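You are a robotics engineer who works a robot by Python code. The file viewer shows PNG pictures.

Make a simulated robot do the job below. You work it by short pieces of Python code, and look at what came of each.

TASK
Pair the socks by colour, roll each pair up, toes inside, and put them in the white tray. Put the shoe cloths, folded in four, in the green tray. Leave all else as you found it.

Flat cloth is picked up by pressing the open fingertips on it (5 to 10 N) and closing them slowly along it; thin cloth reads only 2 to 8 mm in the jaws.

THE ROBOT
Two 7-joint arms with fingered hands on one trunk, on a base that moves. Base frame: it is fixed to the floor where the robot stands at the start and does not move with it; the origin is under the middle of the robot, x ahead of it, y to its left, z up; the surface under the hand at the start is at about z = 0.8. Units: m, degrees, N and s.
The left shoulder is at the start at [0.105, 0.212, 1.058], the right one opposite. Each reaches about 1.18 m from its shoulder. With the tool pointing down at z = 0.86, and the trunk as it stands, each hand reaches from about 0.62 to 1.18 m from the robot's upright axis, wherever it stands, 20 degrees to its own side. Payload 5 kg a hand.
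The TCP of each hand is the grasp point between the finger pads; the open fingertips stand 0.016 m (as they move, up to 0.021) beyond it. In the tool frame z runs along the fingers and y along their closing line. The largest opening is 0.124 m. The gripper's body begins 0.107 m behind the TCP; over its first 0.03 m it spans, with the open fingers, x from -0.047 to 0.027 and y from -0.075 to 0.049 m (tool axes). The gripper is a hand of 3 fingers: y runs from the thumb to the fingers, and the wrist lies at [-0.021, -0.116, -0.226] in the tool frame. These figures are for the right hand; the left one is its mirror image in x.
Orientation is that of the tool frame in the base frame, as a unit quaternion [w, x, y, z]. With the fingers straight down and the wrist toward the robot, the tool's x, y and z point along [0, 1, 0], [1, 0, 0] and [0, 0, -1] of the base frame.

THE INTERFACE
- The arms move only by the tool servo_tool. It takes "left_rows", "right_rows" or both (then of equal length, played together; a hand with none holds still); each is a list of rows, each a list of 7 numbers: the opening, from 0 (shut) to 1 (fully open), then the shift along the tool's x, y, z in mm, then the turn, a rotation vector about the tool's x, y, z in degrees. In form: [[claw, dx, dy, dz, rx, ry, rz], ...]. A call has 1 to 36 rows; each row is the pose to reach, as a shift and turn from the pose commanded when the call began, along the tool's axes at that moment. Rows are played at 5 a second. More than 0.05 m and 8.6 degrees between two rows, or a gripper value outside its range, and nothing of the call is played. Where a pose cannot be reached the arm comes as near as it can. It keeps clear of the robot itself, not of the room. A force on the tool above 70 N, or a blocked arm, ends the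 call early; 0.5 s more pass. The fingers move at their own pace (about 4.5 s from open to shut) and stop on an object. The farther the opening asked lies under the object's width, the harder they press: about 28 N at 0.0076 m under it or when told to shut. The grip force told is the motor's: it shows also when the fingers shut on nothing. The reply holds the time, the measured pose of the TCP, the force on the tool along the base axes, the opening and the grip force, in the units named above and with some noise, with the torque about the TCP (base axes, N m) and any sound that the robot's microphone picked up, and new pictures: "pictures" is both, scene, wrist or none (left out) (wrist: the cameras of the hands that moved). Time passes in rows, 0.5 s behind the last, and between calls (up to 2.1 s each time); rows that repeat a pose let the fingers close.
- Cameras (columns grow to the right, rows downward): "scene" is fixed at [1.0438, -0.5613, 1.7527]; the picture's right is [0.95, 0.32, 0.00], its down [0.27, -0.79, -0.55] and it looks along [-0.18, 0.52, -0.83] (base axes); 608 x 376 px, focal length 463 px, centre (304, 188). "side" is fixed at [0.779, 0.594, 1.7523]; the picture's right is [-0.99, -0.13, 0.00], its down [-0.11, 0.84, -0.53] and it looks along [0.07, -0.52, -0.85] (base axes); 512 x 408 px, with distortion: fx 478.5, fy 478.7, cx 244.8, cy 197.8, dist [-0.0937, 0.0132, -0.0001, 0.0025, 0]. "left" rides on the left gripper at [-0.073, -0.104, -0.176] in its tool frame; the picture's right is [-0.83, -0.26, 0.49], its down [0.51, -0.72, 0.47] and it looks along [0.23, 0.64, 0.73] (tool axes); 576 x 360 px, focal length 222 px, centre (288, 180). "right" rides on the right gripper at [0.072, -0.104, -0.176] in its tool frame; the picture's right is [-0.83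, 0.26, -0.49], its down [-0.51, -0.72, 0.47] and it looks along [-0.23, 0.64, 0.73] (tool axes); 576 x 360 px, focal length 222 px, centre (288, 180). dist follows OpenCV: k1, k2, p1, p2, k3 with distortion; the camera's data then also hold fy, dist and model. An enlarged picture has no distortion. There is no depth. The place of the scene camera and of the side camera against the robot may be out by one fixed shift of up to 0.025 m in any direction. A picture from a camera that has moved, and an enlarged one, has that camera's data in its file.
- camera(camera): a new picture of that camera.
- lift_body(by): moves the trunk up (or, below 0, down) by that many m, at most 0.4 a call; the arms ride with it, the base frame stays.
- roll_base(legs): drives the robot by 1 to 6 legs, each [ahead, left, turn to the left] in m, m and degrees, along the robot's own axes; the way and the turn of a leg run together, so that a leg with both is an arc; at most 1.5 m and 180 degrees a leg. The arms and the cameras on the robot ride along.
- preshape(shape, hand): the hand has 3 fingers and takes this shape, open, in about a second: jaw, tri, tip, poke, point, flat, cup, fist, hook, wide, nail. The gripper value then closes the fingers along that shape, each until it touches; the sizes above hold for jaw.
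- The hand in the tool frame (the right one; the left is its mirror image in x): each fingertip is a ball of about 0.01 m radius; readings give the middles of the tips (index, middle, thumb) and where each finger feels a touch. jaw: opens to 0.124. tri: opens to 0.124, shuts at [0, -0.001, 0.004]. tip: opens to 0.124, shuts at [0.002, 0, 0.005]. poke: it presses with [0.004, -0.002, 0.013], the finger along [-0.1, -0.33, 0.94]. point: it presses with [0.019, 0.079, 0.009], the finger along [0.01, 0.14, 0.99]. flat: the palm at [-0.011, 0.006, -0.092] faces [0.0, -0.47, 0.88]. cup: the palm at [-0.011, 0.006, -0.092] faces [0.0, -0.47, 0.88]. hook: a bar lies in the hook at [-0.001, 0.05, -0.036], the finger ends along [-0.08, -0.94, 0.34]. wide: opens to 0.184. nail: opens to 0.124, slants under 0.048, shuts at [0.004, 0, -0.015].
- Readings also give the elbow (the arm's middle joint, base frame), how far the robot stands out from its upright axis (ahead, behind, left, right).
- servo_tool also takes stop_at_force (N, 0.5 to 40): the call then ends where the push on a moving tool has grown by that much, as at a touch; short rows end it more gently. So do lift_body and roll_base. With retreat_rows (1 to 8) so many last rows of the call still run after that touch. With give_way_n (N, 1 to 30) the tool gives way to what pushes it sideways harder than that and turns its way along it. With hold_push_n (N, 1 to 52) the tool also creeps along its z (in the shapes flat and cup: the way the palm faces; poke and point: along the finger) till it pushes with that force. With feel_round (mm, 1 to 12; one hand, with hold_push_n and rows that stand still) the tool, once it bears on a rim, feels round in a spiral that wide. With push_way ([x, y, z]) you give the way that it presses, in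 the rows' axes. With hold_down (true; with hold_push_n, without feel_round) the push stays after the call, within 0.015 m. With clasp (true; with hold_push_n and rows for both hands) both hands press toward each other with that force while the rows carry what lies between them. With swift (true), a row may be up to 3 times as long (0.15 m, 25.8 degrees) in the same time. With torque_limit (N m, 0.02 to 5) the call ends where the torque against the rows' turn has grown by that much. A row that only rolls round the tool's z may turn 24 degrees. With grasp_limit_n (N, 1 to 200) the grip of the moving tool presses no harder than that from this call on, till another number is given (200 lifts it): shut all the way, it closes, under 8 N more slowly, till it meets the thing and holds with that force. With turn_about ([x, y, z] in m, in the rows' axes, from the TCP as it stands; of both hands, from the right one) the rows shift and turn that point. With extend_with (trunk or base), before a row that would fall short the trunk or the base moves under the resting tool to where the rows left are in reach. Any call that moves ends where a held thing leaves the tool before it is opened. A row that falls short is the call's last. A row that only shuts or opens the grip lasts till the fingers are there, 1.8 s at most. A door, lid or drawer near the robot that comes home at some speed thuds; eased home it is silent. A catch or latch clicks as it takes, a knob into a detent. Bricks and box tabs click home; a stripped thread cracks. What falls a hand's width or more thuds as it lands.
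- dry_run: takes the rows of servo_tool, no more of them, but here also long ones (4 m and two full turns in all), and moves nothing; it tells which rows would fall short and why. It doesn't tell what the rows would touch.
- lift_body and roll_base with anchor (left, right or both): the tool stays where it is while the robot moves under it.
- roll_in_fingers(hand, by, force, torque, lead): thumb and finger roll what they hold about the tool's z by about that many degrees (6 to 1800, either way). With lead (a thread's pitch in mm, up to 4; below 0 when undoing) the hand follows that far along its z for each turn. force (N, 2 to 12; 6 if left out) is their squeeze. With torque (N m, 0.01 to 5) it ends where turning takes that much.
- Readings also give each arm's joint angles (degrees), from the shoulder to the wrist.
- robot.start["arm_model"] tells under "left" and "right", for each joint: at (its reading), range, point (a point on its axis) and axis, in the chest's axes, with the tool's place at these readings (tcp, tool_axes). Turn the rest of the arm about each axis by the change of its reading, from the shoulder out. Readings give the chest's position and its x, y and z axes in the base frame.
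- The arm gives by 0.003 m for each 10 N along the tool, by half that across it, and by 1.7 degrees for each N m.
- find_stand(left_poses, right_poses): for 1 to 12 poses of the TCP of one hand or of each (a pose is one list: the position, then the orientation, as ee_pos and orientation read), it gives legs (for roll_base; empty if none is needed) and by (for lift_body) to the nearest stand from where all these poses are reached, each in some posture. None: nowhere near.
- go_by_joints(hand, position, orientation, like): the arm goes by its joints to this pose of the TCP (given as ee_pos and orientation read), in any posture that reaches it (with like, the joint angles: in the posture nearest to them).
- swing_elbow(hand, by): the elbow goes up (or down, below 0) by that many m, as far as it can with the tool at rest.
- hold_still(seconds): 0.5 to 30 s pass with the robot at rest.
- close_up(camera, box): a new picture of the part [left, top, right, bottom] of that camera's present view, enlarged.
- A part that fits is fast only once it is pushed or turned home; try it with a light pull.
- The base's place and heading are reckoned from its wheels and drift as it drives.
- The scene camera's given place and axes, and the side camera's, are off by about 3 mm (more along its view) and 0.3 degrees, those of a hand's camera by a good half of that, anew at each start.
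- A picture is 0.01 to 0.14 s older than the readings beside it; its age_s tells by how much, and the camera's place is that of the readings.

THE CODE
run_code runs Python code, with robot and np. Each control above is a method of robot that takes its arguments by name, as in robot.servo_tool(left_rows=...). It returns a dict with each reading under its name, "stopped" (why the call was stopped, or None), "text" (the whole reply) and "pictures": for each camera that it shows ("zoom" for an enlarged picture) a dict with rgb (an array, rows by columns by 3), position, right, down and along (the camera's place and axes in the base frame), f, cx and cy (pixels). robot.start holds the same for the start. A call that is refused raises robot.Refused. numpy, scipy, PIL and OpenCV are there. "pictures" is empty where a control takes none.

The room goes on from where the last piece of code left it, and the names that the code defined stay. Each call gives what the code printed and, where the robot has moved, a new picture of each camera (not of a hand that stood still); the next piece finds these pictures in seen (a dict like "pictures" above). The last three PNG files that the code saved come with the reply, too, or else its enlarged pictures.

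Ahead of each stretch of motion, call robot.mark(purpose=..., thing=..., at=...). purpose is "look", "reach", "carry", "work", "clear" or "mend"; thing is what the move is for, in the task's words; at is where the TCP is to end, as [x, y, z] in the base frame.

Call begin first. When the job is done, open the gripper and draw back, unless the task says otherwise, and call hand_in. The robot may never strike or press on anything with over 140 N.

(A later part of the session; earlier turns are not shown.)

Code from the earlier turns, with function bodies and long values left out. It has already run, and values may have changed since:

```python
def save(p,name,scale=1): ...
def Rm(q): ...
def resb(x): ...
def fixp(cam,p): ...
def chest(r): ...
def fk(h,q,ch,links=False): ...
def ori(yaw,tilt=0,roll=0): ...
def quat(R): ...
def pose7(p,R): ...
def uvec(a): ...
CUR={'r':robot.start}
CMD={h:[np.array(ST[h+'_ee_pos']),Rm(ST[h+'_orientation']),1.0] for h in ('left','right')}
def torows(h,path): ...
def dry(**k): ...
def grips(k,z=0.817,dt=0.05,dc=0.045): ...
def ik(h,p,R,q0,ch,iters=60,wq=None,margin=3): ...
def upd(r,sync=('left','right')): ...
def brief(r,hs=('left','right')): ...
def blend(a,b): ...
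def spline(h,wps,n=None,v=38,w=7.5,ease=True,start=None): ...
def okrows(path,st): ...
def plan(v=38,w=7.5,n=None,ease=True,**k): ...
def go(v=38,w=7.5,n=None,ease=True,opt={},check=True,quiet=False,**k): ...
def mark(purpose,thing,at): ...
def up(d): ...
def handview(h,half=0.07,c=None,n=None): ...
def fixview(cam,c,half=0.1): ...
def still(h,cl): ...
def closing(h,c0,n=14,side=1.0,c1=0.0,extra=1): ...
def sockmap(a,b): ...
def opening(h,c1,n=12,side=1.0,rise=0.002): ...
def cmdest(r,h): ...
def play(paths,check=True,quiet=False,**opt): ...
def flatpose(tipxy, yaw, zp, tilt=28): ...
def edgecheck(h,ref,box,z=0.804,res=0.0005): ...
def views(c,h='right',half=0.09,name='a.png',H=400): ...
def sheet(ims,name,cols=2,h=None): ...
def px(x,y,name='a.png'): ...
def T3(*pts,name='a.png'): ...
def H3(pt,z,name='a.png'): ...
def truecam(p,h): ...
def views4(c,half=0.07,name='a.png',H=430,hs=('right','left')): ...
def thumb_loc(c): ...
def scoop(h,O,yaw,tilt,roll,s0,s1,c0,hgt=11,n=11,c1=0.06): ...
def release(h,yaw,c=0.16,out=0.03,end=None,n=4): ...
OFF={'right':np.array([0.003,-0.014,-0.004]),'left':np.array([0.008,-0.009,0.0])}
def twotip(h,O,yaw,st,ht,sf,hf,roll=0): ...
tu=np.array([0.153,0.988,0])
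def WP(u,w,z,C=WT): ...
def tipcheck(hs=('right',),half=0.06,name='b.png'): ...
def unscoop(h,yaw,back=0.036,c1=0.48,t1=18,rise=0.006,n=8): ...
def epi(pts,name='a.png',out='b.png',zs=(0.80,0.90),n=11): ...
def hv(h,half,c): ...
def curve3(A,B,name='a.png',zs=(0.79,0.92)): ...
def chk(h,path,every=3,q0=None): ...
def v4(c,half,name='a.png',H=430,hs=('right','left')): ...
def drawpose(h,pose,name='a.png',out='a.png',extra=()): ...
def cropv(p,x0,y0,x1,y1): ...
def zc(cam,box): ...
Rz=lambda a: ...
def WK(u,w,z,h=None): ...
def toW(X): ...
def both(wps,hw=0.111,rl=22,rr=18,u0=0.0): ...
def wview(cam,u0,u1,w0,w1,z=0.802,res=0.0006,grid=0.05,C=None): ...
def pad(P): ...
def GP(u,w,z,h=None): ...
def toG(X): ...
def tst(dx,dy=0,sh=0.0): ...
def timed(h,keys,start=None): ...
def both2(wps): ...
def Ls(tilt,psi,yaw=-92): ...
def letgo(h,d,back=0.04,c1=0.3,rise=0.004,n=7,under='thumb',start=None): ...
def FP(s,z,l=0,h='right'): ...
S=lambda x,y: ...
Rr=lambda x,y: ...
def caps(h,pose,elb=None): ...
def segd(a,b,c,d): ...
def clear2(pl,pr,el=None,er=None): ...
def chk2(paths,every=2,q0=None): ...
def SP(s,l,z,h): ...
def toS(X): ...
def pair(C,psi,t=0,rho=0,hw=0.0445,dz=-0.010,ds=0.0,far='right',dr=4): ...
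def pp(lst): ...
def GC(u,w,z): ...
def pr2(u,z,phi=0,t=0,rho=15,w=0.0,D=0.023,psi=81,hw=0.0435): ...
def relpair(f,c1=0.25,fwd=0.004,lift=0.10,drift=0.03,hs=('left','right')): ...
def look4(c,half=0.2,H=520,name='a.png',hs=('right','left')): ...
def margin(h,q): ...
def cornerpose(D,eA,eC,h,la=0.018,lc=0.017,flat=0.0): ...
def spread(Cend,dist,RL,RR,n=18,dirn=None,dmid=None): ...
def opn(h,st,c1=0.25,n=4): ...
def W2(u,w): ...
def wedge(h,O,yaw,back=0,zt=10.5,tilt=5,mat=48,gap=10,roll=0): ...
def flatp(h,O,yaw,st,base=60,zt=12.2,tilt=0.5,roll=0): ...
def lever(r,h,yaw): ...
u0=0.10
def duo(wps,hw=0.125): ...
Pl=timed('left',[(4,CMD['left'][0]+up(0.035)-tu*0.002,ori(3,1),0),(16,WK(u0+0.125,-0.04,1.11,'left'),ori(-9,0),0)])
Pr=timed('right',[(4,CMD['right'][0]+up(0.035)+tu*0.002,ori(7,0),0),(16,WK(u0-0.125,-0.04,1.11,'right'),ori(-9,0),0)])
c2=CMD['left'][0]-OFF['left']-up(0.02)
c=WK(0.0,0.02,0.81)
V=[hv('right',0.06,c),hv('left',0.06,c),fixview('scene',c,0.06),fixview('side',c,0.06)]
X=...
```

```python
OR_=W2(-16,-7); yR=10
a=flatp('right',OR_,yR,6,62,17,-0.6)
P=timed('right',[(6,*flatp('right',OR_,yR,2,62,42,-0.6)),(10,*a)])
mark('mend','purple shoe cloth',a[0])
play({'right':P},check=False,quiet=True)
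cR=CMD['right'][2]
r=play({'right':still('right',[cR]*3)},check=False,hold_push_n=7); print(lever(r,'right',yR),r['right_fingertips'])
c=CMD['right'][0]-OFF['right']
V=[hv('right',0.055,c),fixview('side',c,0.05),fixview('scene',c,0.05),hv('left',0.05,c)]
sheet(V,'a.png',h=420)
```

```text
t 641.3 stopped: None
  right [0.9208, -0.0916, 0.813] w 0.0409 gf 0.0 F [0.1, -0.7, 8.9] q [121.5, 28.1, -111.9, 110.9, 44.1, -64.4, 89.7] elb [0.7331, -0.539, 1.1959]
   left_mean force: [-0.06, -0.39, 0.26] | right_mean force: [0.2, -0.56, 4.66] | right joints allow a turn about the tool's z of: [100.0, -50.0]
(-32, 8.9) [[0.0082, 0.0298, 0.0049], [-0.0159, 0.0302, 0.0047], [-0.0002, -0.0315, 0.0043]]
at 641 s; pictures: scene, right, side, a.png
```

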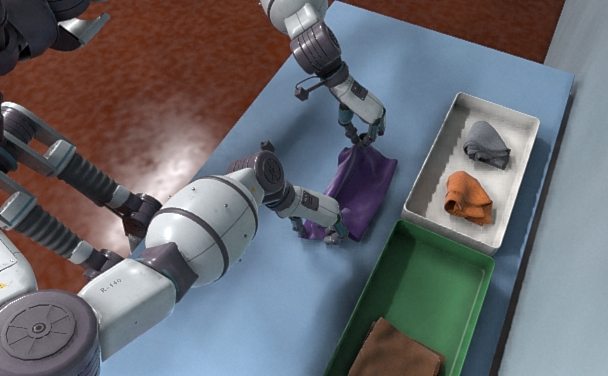

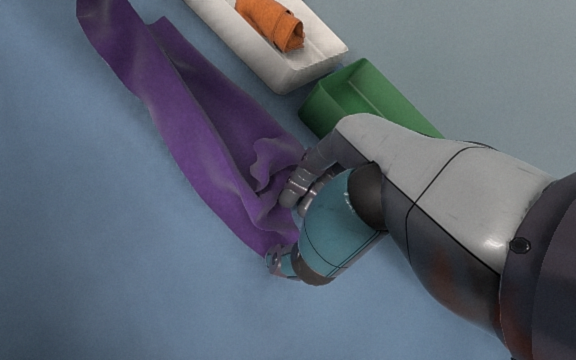

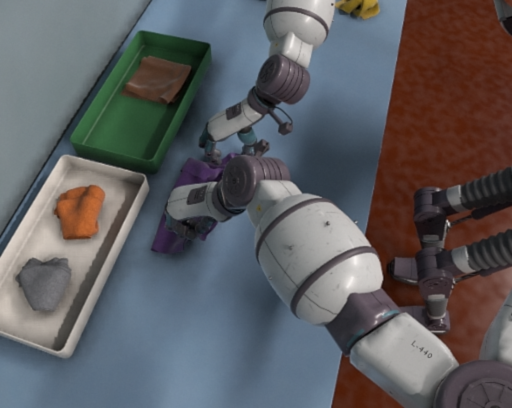

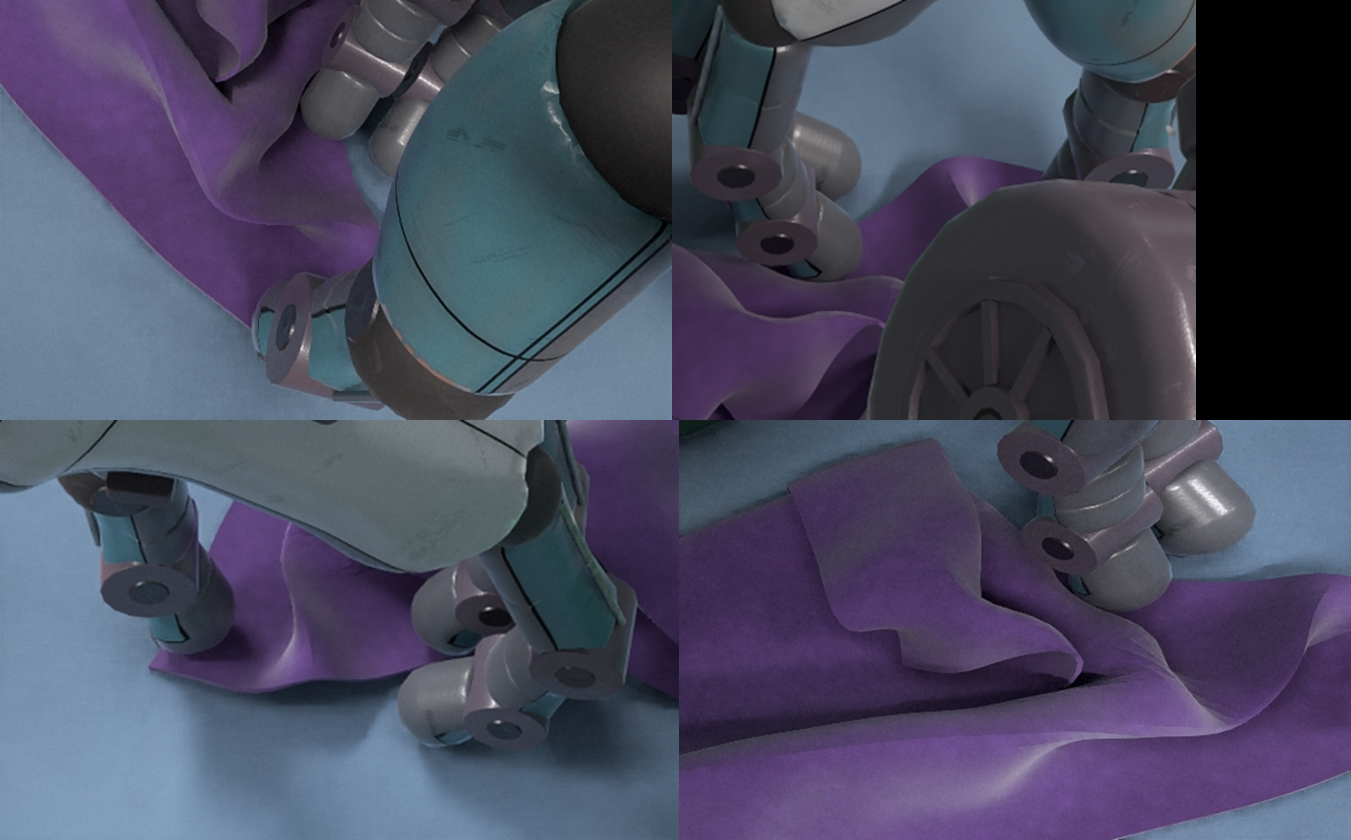

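```python
p,R,c=CMD['right']; R2=ori(yR,-1.3)
rows=[(p,R2,c)]*2+[(a_,R2,cc) for a_,_,cc in closing('right',c,13,-1.0,extra=2)]
r=play({'right':rows},check=False,hold_push_n=8); print(lever(r,'right',yR),r['right_fingertips'])
c=CMD['right'][0]-OFF['right']
V=[hv('right',0.045,c),fixview('side',c,0.04),fixview('scene',c,0.04),hv('left',0.04,c)]
sheet(V,'a.png',h=420)
```

```text
t 645.1 stopped: None
  right [0.9045, -0.0958, 0.8117] w 0.0068 gf 27.5 F [2.7, -1.5, 8.2] q [121.0, 29.1, -111.6, 113.3, 43.2, -65.8, 90.7] elb [0.7302, -0.5462, 1.1921]
   left_mean force: [-0.12, -0.54, 0.13] | right_mean force: [2.84, -1.04, 8.85] | right_touch: [[0.013, 0.0114, 0.0152], -, -] | right joints allow a turn about the tool's z of: [100.0, -50.0]
(4, 8.2) [[0.0093, 0.0119, 0.0034], [-0.0152, 0.0094, 0.0023], [0.0019, -0.0047, 0.0009]]
at 645 s; pictures: scene, right, side, a.png
```

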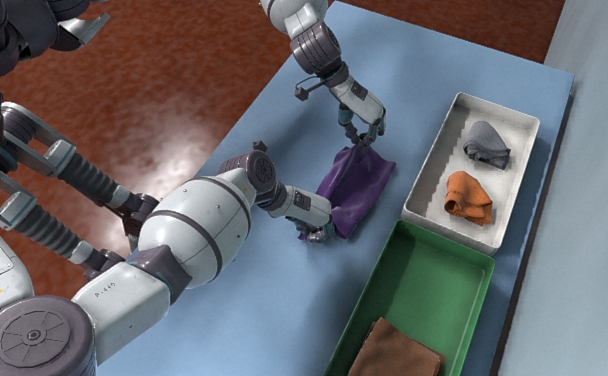

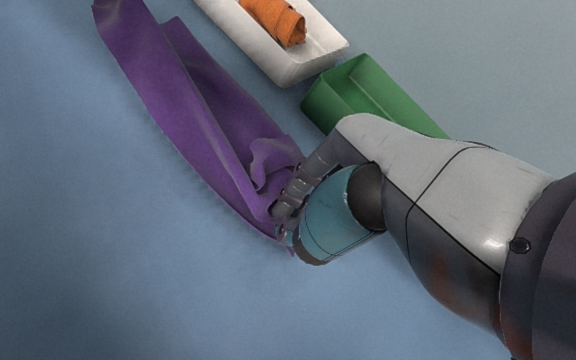

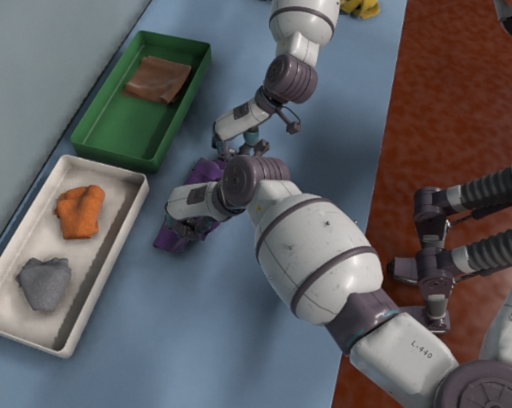

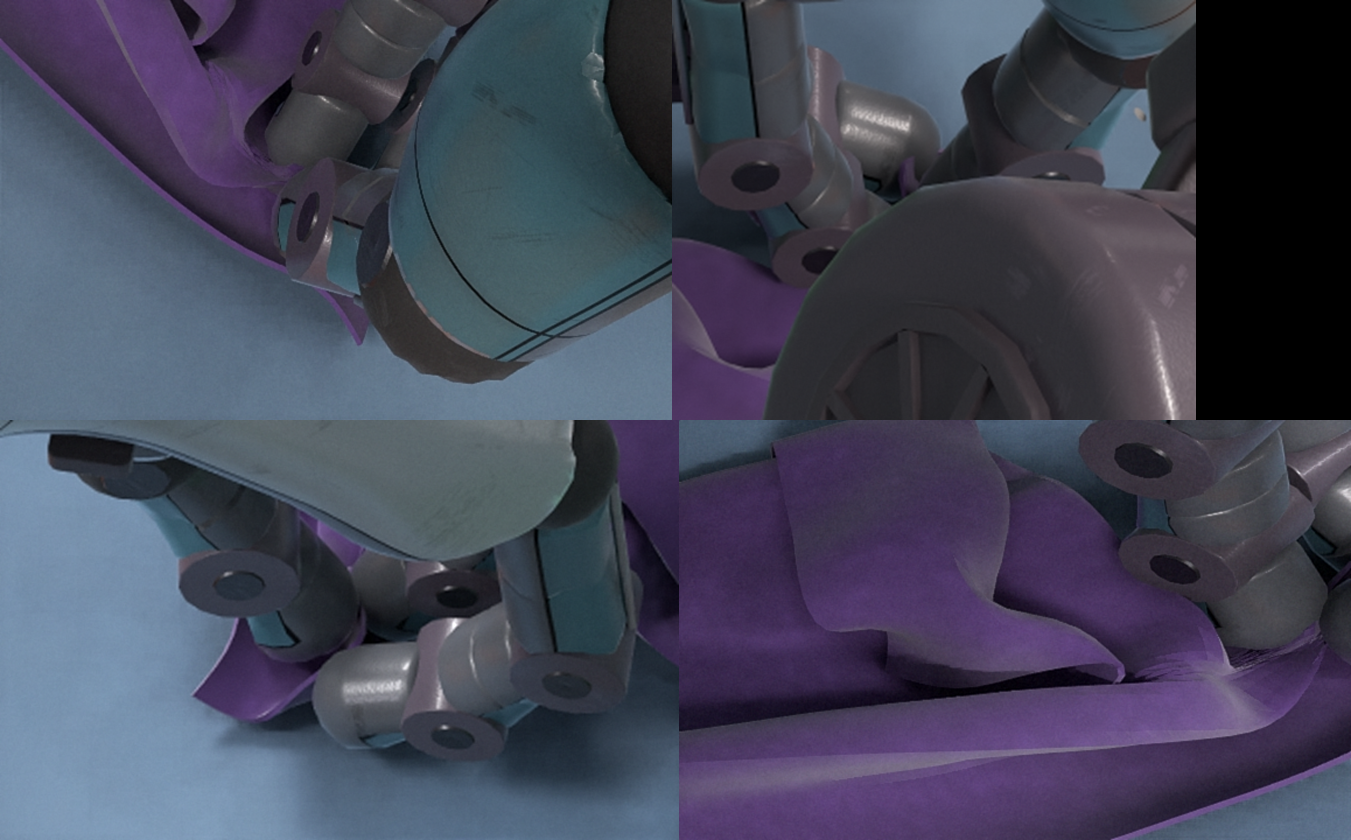

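```python
mark('carry','purple shoe cloth',CMD['right'][0]+up(0.075))
r=go(v=11,right=[(CMD['right'][0]+up(0.075)+tu*0.004,ori(5,0),0)])
c=CMD['right'][0]-OFF['right']-up(0.01)
V=[hv('right',0.06,c),fixview('side',c,0.05),fixview('scene',c,0.05),hv('left',0.05,c)]
sheet(V,'a.png',h=420); print(r['right_fingertips'])
```

```text
t 647.2 stopped: None
  right [0.9037, -0.0912, 0.883] w 0.0015 gf 27.6 F [-0.2, -0.1, 0.0] q [125.8, 28.8, -108.1, 115.9, 49.3, -72.5, 93.2] elb [0.7299, -0.5431, 1.231]
   right joints allow a turn about the tool's z of: [90.0, -240.0]
[[0.0085, 0.0108, 0.0053], [-0.0151, 0.0071, 0.0033], [-0.0002, -0.0041, 0.0009]]
at 647 s; pictures: scene, right, side, a.png
```

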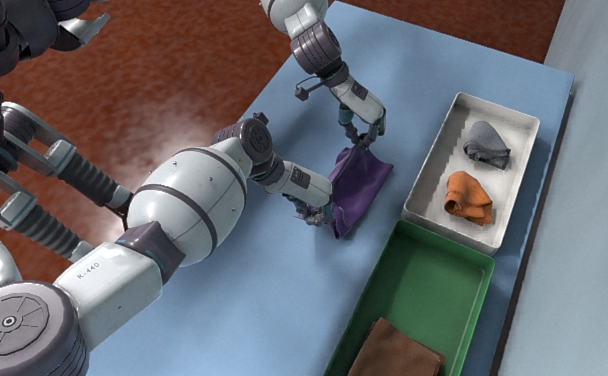

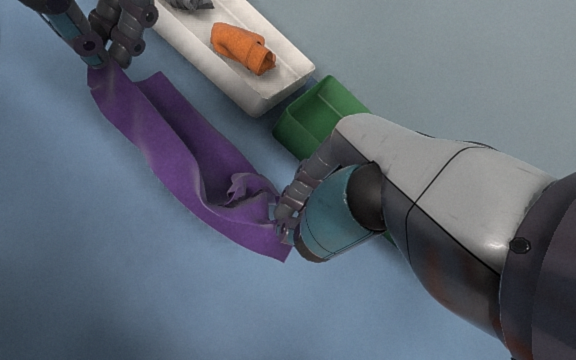

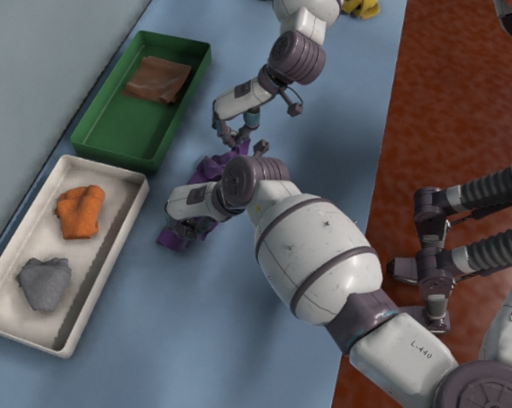

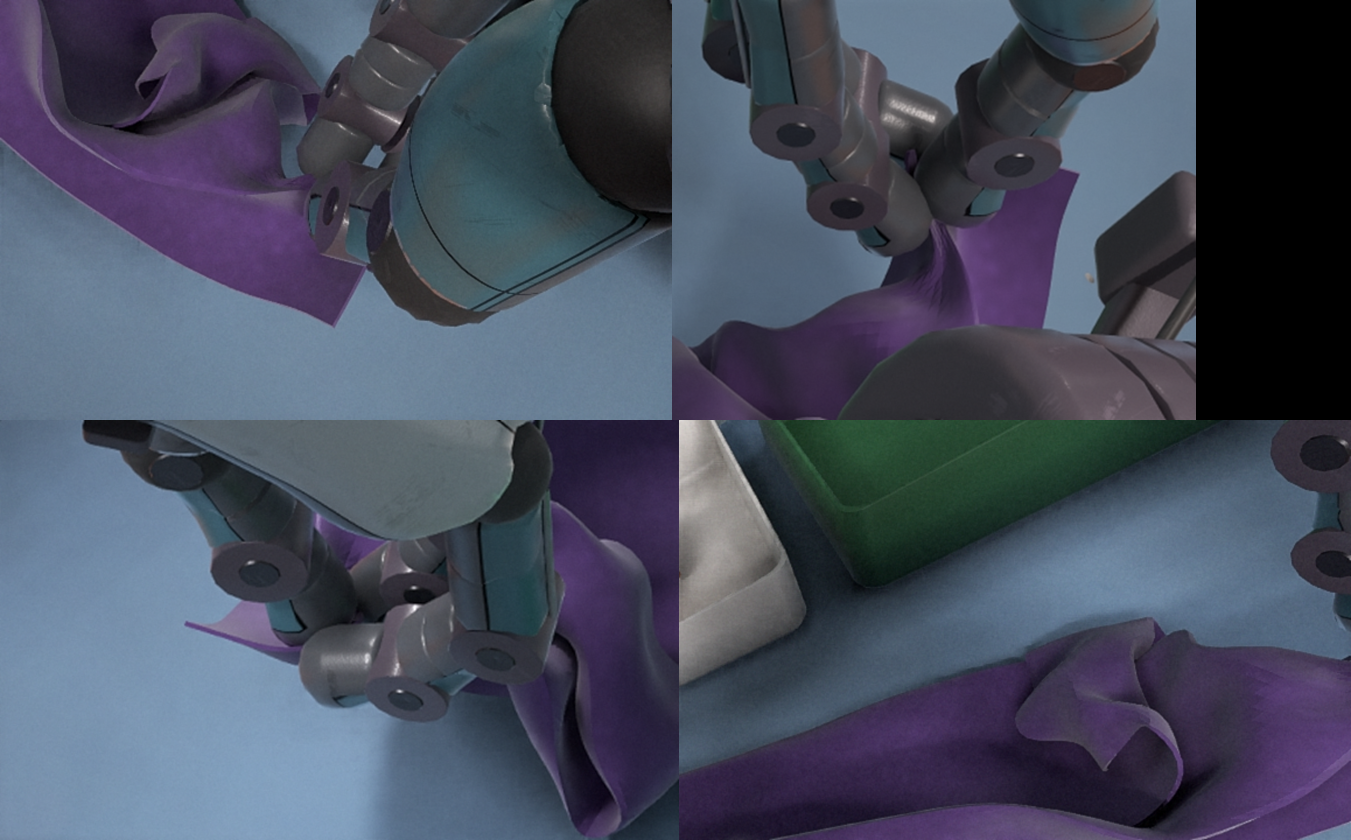

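```python
u0=0.10
mark('carry','purple shoe cloth',WK(u0-0.123,-0.04,1.095,'right'))
P=plan(v=22,left=[(WK(u0+0.123,-0.04,1.095,'left'),ori(-9,0),0)],right=[(WK(u0-0.123,-0.04,1.09,'right'),ori(-9,0),0)])
r=play(P)
c=WK(u0,-0.04,0.96)
V=look4(c,0.2,H=500)
```

```text
t 650.2 stopped: None
  left [0.8853, 0.1526, 1.0982] w 0.0053 gf 27.8 F [0.5, -0.5, 0.1] q [131.1, 70.2, -85.6, 122.5, 74.8, -73.6, 46.1] elb [0.4867, 0.519, 1.2379]
  right [0.851, -0.1004, 1.0866] w 0.0012 gf 28.5 F [0.1, -0.3, -0.5] q [140.8, 28.9, -96.3, 121.6, 71.0, -91.2, 101.2] elb [0.7051, -0.5431, 1.348]
   left joints allow a turn about the tool's z of: [210.0, -140.0] | right joints allow a turn about the tool's z of: [110.0, -250.0]
at 651 s; pictures: scene, right, left, side, a.png
```

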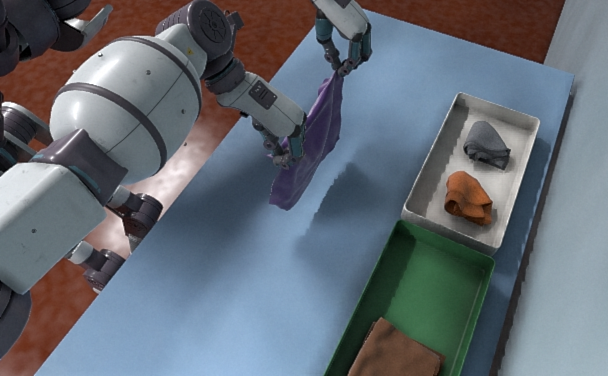

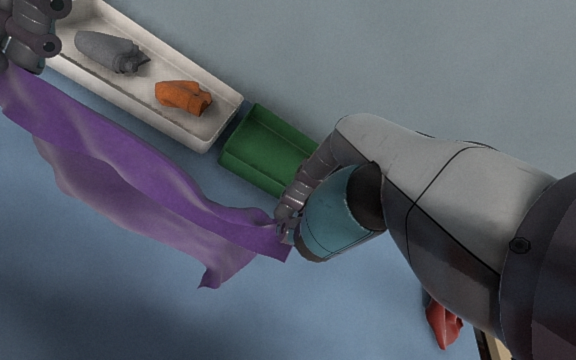

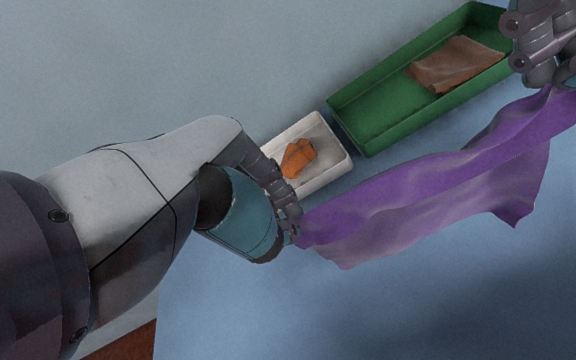

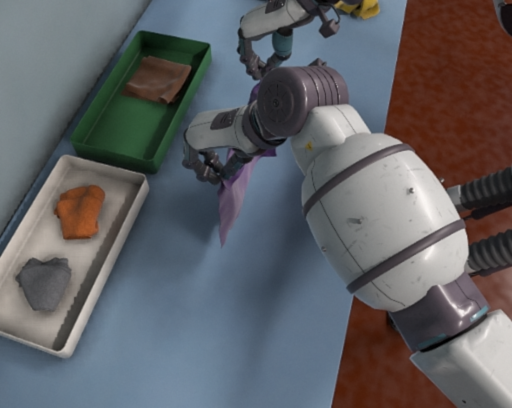

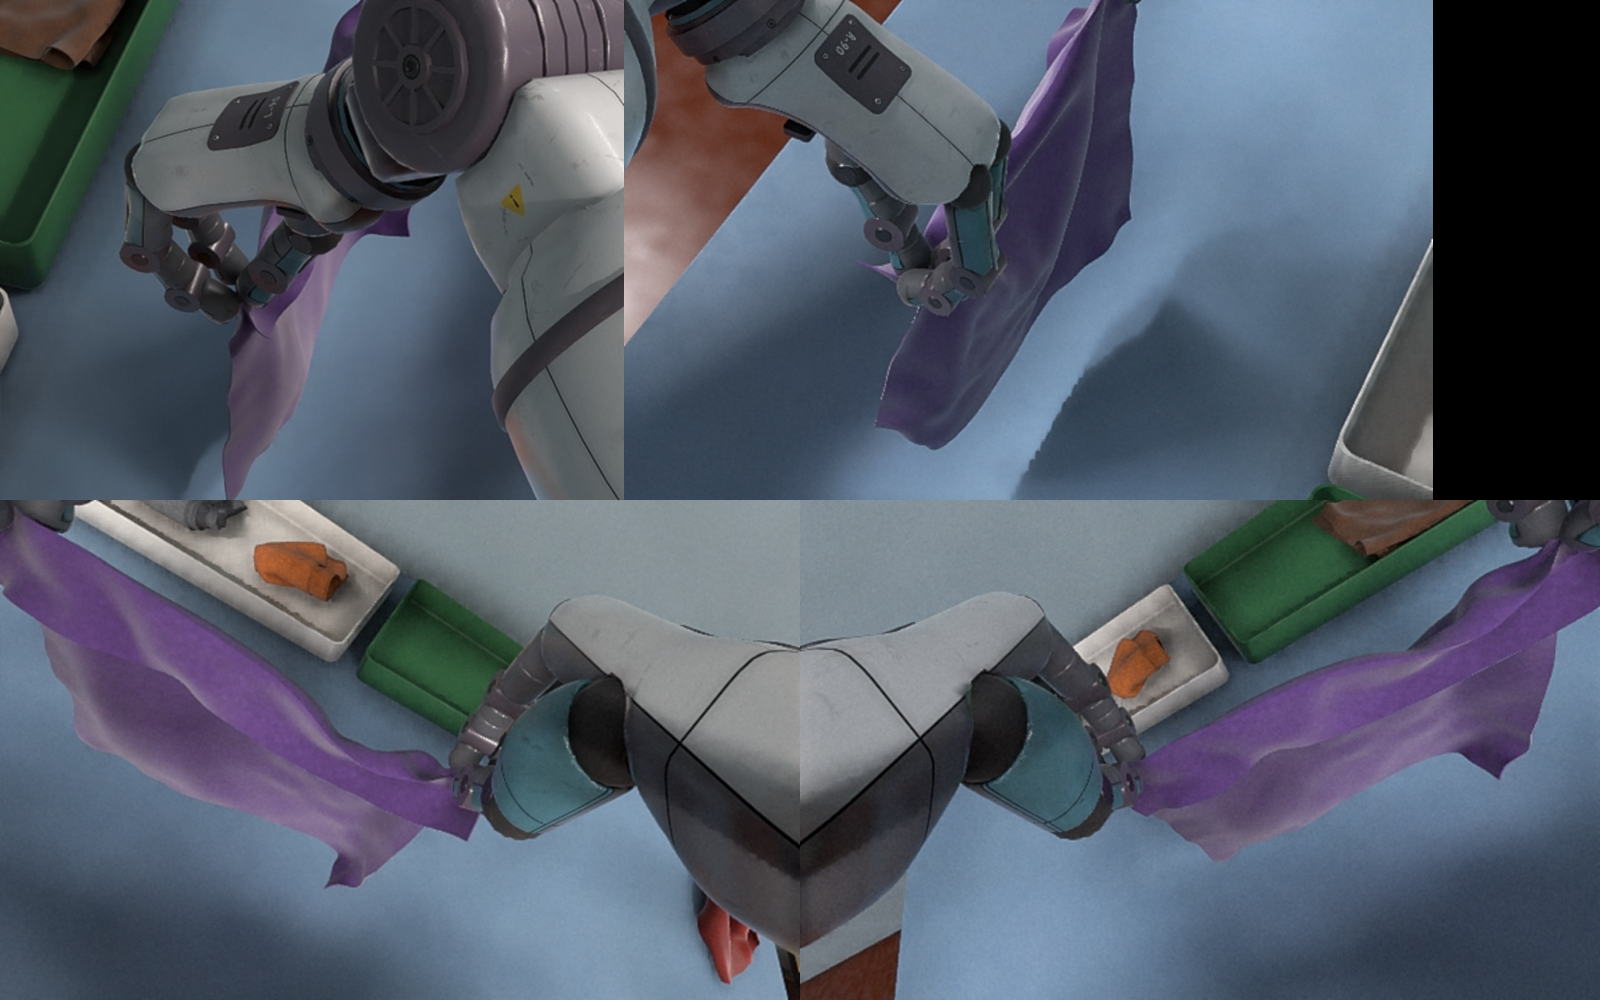

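```python
import inspect
print(CMD)
look4(WK(0.10,-0.04,0.97),0.22)
```

```text
{'left': [array([0.8853, 0.1526, 1.0982]), array([[ 1.56434465e-01,  9.87688341e-01, -6.33719686e-19],
       [ 9.87688341e-01, -1.56434465e-01,  7.41990420e-19],
       [ 6.33719686e-19, -7.41990420e-19, -1.00000000e+00]]), np.float64(0.0)], 'right': [array([ 0.851 , -0.1004,  1.0866]), array([[ 1.56434465e-01,  9.87688341e-01,  6.25395722e-35],
       [ 9.87688341e-01, -1.56434465e-01, -7.32244310e-35],
       [-6.25395722e-35,  7.32244310e-35, -1.00000000e+00]]), np.float64(0.0)]}
at 652 s; pictures: a.png
```

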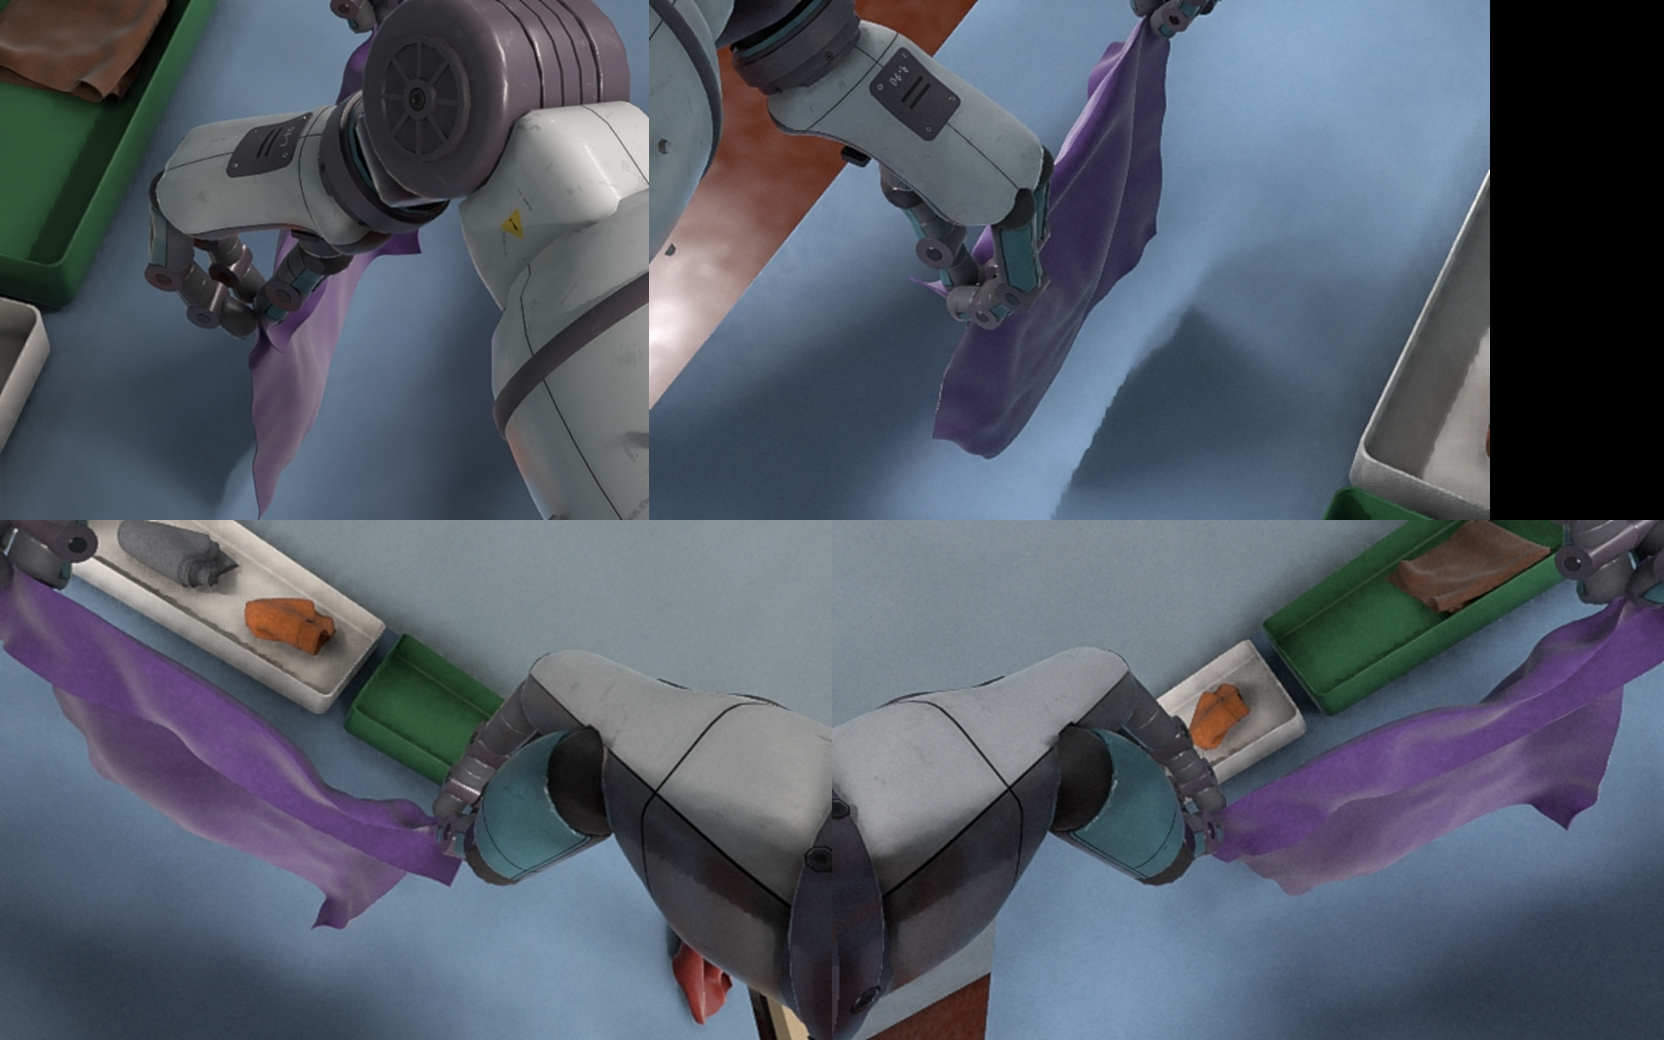

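```python
for pts in [((312,928),(1567,829)),((312,928),(910,280)),((1567,829),(910,280)),((421,253),(910,280)),((260,517),(1157,233)),((260,517),(1295,893)),((1157,233),(1295,893)),((453,886),(934,436)),((453,886),(934,436))]:
    X,e=T3(*pts); print(pts,X,e,toW(X))
```

```text
((312, 928), (1567, 829)) [ 0.8141 -0.0722  0.8794] [0.0022 0.0022] [  2.1 -83.2  79.4]
((312, 928), (910, 280)) [ 0.7918 -0.0553  1.0042] [0.0039 0.0039] [  15.4 -107.8  204.2]
((1567, 829), (910, 280)) [ 0.7931 -0.0371  0.9822] [0.0135 0.0135] [  33.6 -109.3  182.2]
((421, 253), (910, 280)) [ 0.789  -0.0188  0.9529] [0.0191 0.0191] [  51.  -116.2  152.9]
((260, 517), (1157, 233)) [0.8995 0.1588 0.8482] [0.0006 0.0006] [243.4 -34.1  48.2]
((260, 517), (1295, 893)) [0.9026 0.1549 0.843 ] [0.0033 0.0033] [240.  -30.5  43. ]
((1157, 233), (1295, 893)) [0.9016 0.1519 0.8568] [0. 0.] [236.9 -31.   56.8]
((453, 886), (934, 436)) [ 0.8467 -0.156   0.996 ] [0.0038 0.0038] [-75.7 -38.2 196. ]
((453, 886), (934, 436)) [ 0.8467 -0.156   0.996 ] [0.0038 0.0038] [-75.7 -38.2 196. ]
at 652 s; pictures: none, as the robot has not moved
```

```python
look4(WK(0.0,-0.06,0.92),0.12)
```

```text
at 652 s; pictures: a.png
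```

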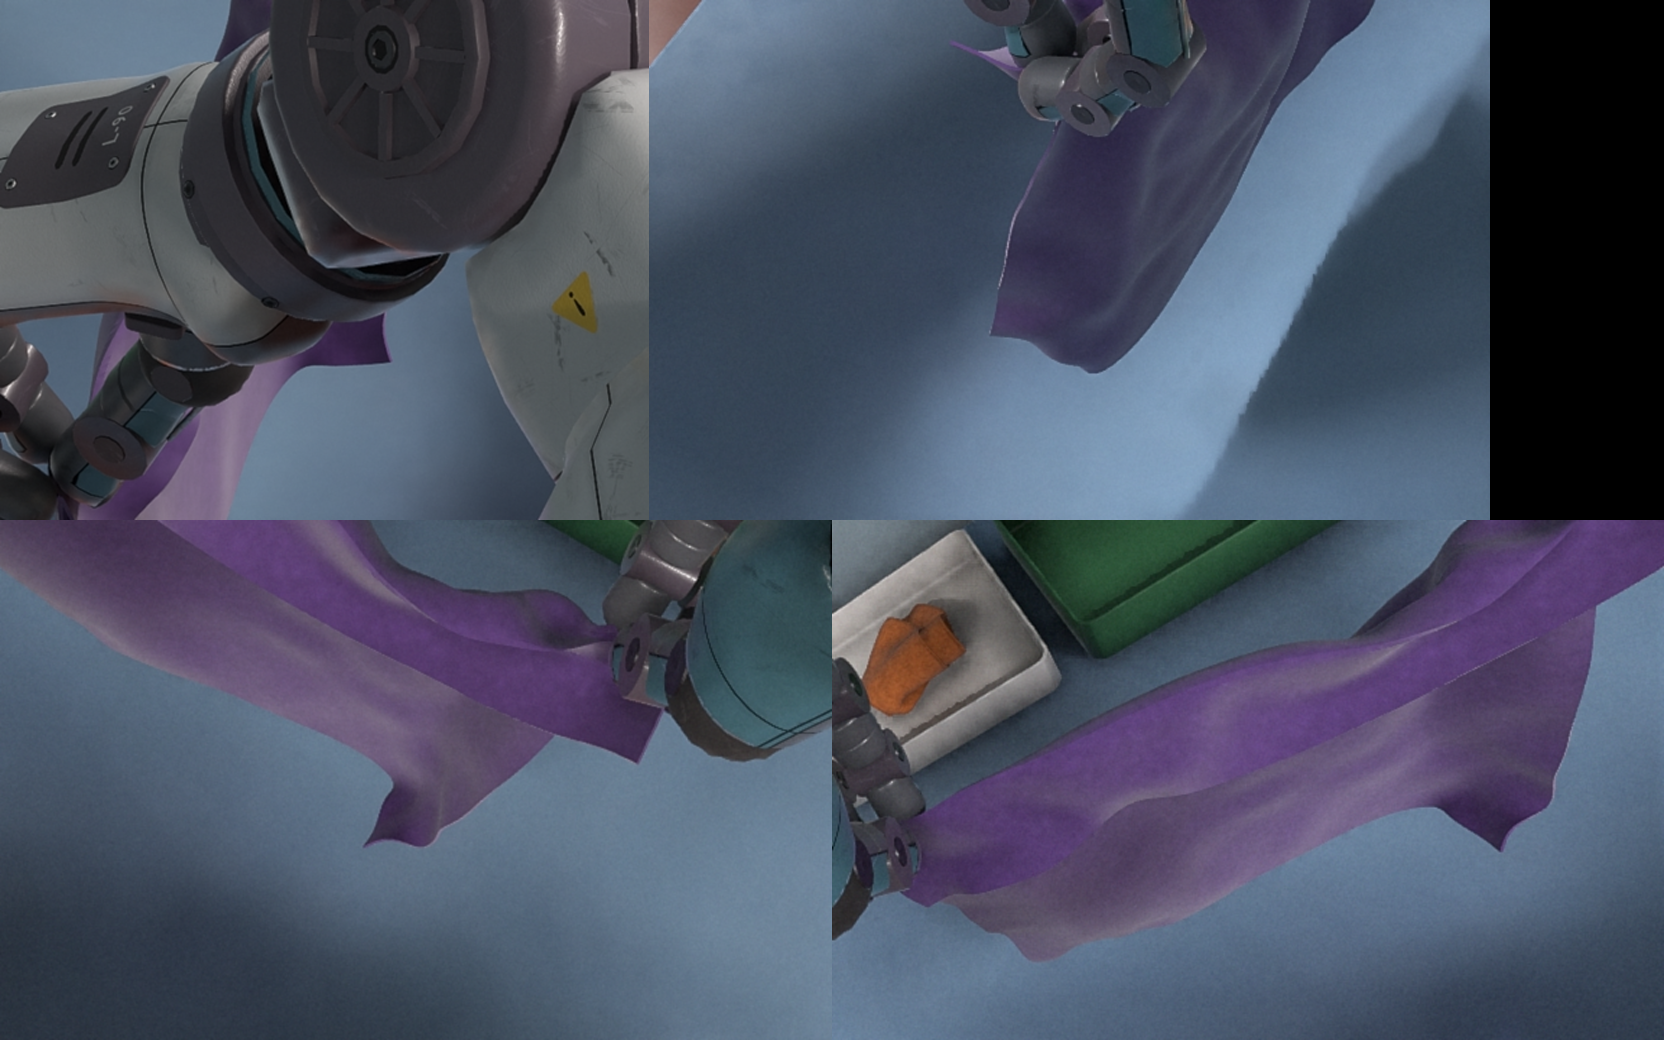

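```python
for pts in [((991,334),(364,847),(1502,851),(391,362)),((991,334),(391,362)),((991,334),(364,847)),((364,847),(1502,851)),((951,43),(640,764))]:
    X,e=T3(*pts); print(pts,X,e,toW(X))
for X in [WK(0.0,-0.09,0.86)]:
    pass
r=CUR['r']; brief(r)
```

```text
((991, 334), (364, 847), (1502, 851), (391, 362)) [ 0.8104 -0.0793  0.8615] [0.0084 0.0058 0.0068 0.0027] [ -5.5 -85.8  61.5]
((991, 334), (391, 362)) [ 0.8055 -0.0827  0.8592] [0.0025 0.0025] [ -9.6 -90.1  59.2]
((991, 334), (364, 847)) [ 0.8079 -0.0782  0.8568] [0.0066 0.0066] [ -4.8 -88.4  56.8]
((364, 847), (1502, 851)) [ 0.8129 -0.0717  0.8802] [0.0023 0.0023] [  2.4 -84.4  80.2]
((951, 43), (640, 764)) [ 0.8185 -0.1096  1.0818] [0.0022 0.0022] [-34.2 -73.1 281.8]
t 650.2 stopped: None
  left [0.8853, 0.1526, 1.0982] w 0.0053 gf 27.8 F [0.5, -0.5, 0.1] q [131.1, 70.2, -85.6, 122.5, 74.8, -73.6, 46.1] elb [0.4867, 0.519, 1.2379]
  right [0.851, -0.1004, 1.0866] w 0.0012 gf 28.5 F [0.1, -0.3, -0.5] q [140.8, 28.9, -96.3, 121.6, 71.0, -91.2, 101.2] elb [0.7051, -0.5431, 1.348]
   left joints allow a turn about the tool's z of: [210.0, -140.0] | right joints allow a turn about the tool's z of: [110.0, -250.0]
at 652 s; pictures: none, as the robot has not moved
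```

```python
mark('work','purple shoe cloth',WK(0.10,-0.04,1.072))
r=go(n=6,left=[(WK(0.230,-0.04,1.075,'left'),ori(-9,0,0),0)],right=[(WK(-0.030,-0.04,1.070,'right'),ori(-9,0,0),0)])
look4(WK(0.10,-0.04,0.95),0.22)
```

```text
t 653.7 stopped: None
  left [0.8878, 0.1585, 1.0781] w 0.0053 gf 28.3 F [-0.1, -0.4, 0.4] q [129.1, 71.0, -86.1, 122.6, 73.2, -71.8, 45.9] elb [0.4822, 0.5209, 1.2299]
  right [0.8497, -0.1072, 1.0673] w 0.0012 gf 28.2 F [-0.1, 0.0, -0.5] q [139.6, 29.8, -97.5, 122.8, 69.1, -90.5, 102.0] elb [0.7049, -0.549, 1.3372]
   left joints allow a turn about the tool's z of: [210.0, -130.0] | right joints allow a turn about the tool's z of: [110.0, -260.0]
at 654 s; pictures: scene, right, left, side, a.png
```

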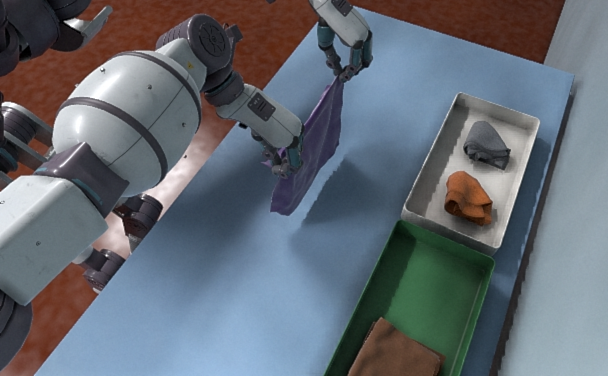

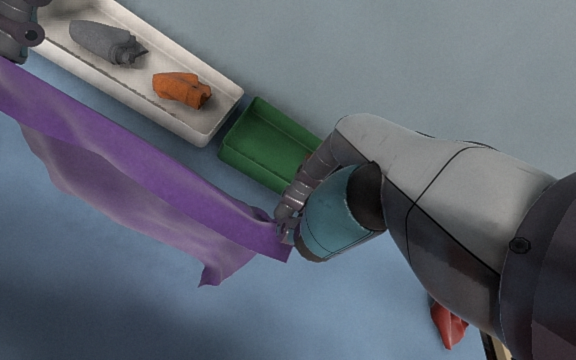

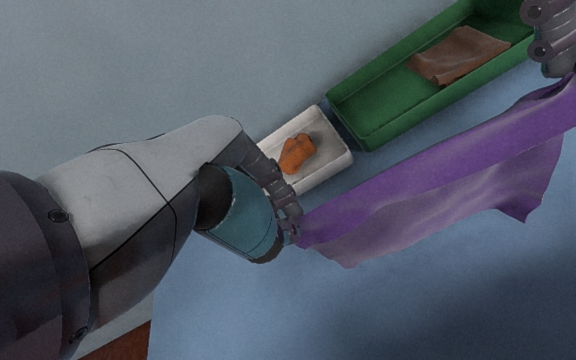

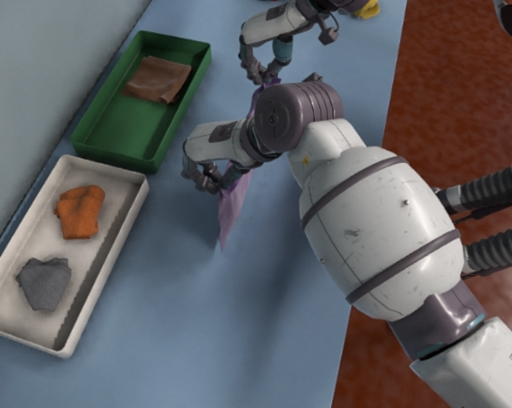

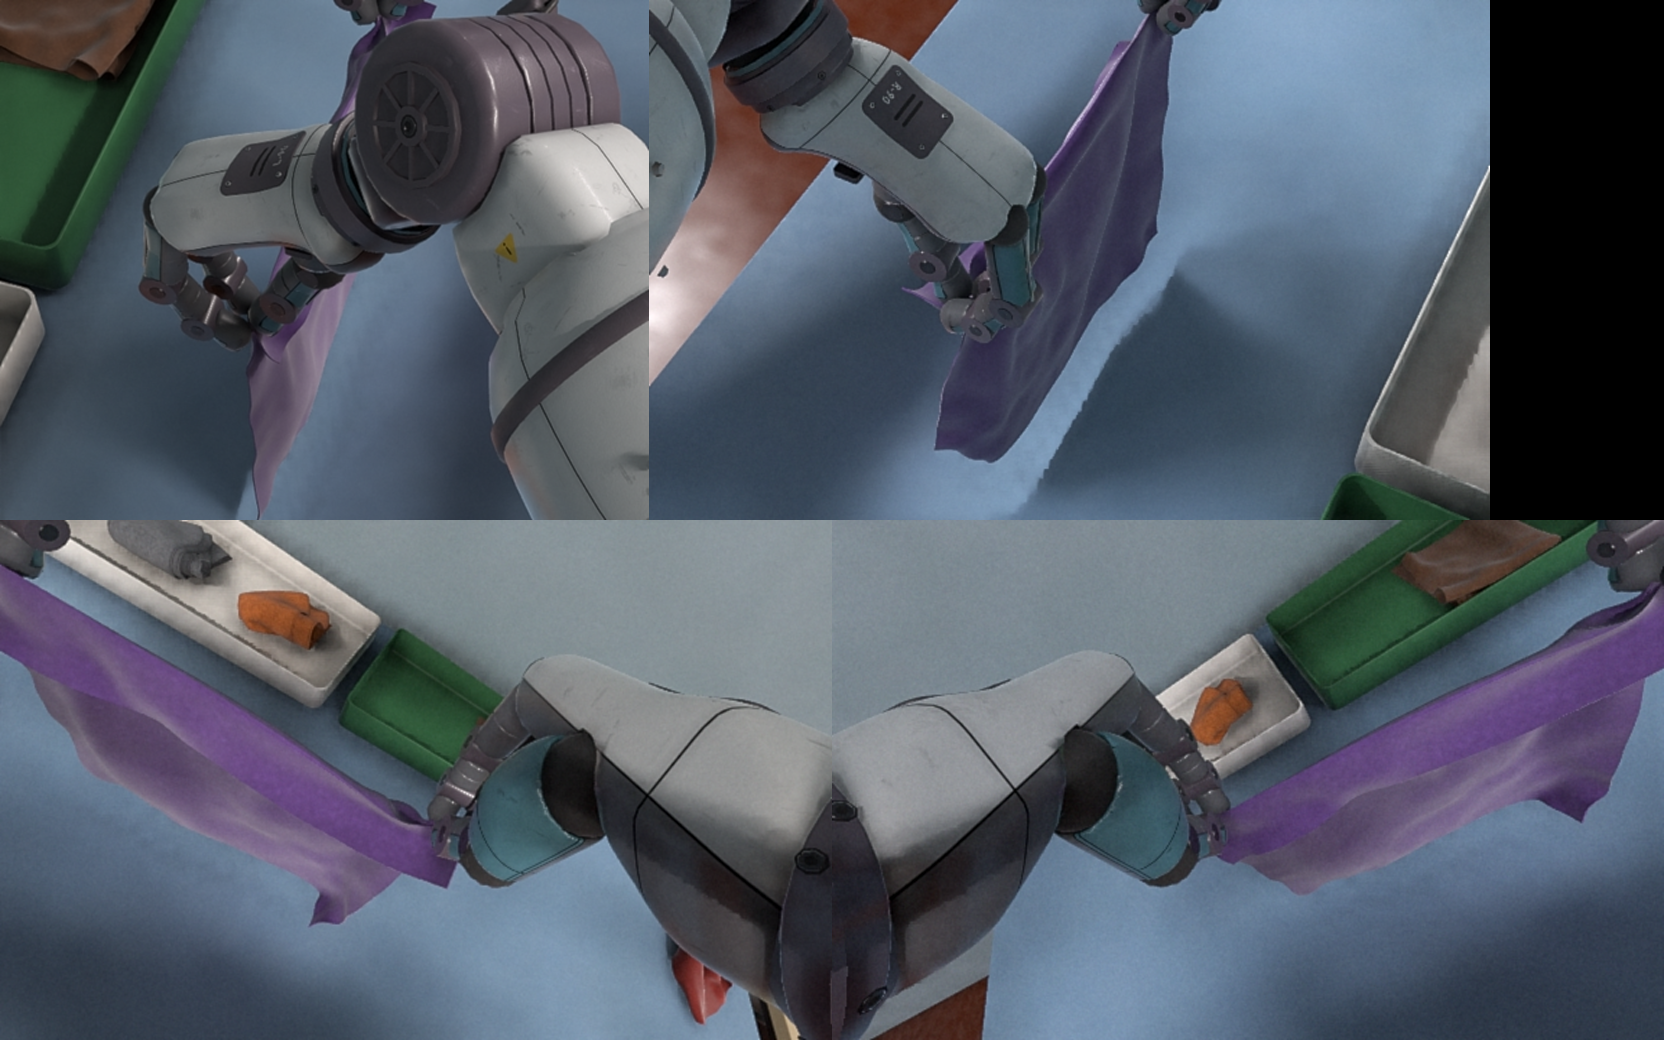

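```python
def duo2(wps,hw=0.129,dz=0.002,dw=0.0): return dict(left=[(WK(u+hw,w+dw,0.8+z+dz,'left'),ori(-9,t,0),0) for u,w,z,t in wps],right=[(WK(u-hw,w-dw,0.8+z-dz,'right'),ori(-9,t,0),0) for u,w,z,t in wps])
P=plan(v=22,**duo2([(0.102,-0.03,0.252,0),(0.112,0.008,0.222,0),(0.122,0.075,0.172,0),(0.124,0.13,0.125,0)]))
print(len(P['left'])); print(chk2(P))
mark('work','purple shoe cloth',WK(0.124,0.13,0.925))
r=play(P)
look4(WK(0.11,0.03,0.84),0.22)
```

```text
13
0 (np.float64(0.071), 8, 8) {'left': (0, 0, 122), 'right': (0, 0, 122)}
2 (np.float64(0.07), 8, 8) {'left': (0, 0, 120), 'right': (0, 0, 120)}
4 (np.float64(0.07), 8, 8) {'left': (0, 0, 115), 'right': (0, 0, 115)}
6 (np.float64(0.07), 8, 8) {'left': (0, 0, 110), 'right': (0, 0, 111)}
8 (np.float64(0.07), 8, 8) {'left': (0, 0, 104), 'right': (0, 0, 106)}
10 (np.float64(0.07), 8, 8) {'left': (0, 0, 99), 'right': (0, 0, 101)}
12 (np.float64(0.07), 8, 8) {'left': (0, 0, 96), 'right': (0, 0, 98)}
{'left': array([118.,  56., -92.,  97.,  66., -56.,  40.]), 'right': array([ 127.,   25., -105.,   99.,   56.,  -74.,   92.])}
{'left': array([117.87199992,  56.00995818, -91.97044359,  96.94129255,
        65.62155303, -55.8951253 ,  39.67341885]), 'right': array([ 127.28564976,   24.80500952, -105.48668873,   98.91549346,
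         56.41813009,  -74.48295711,   91.57886367])}
t 656.8 stopped: None
  left [1.0595, 0.157, 0.9306] w 0.0053 gf 27.9 F [0.1, -0.3, 0.1] q [118.1, 56.0, -92.3, 96.9, 65.6, -55.6, 40.0] elb [0.591, 0.457, 1.1862]
  right [1.0215, -0.1093, 0.9199] w 0.0012 gf 28.1 F [-0.2, -0.2, -0.4] q [127.5, 24.8, -105.9, 99.0, 56.4, -74.1, 91.7] elb [0.7409, -0.512, 1.2459]
   left joints allow a turn about the tool's z of: [180.0, -150.0] | right joints allow a turn about the tool's z of: [110.0, -220.0]
at 657 s; pictures: scene, right, left, side, a.png
```

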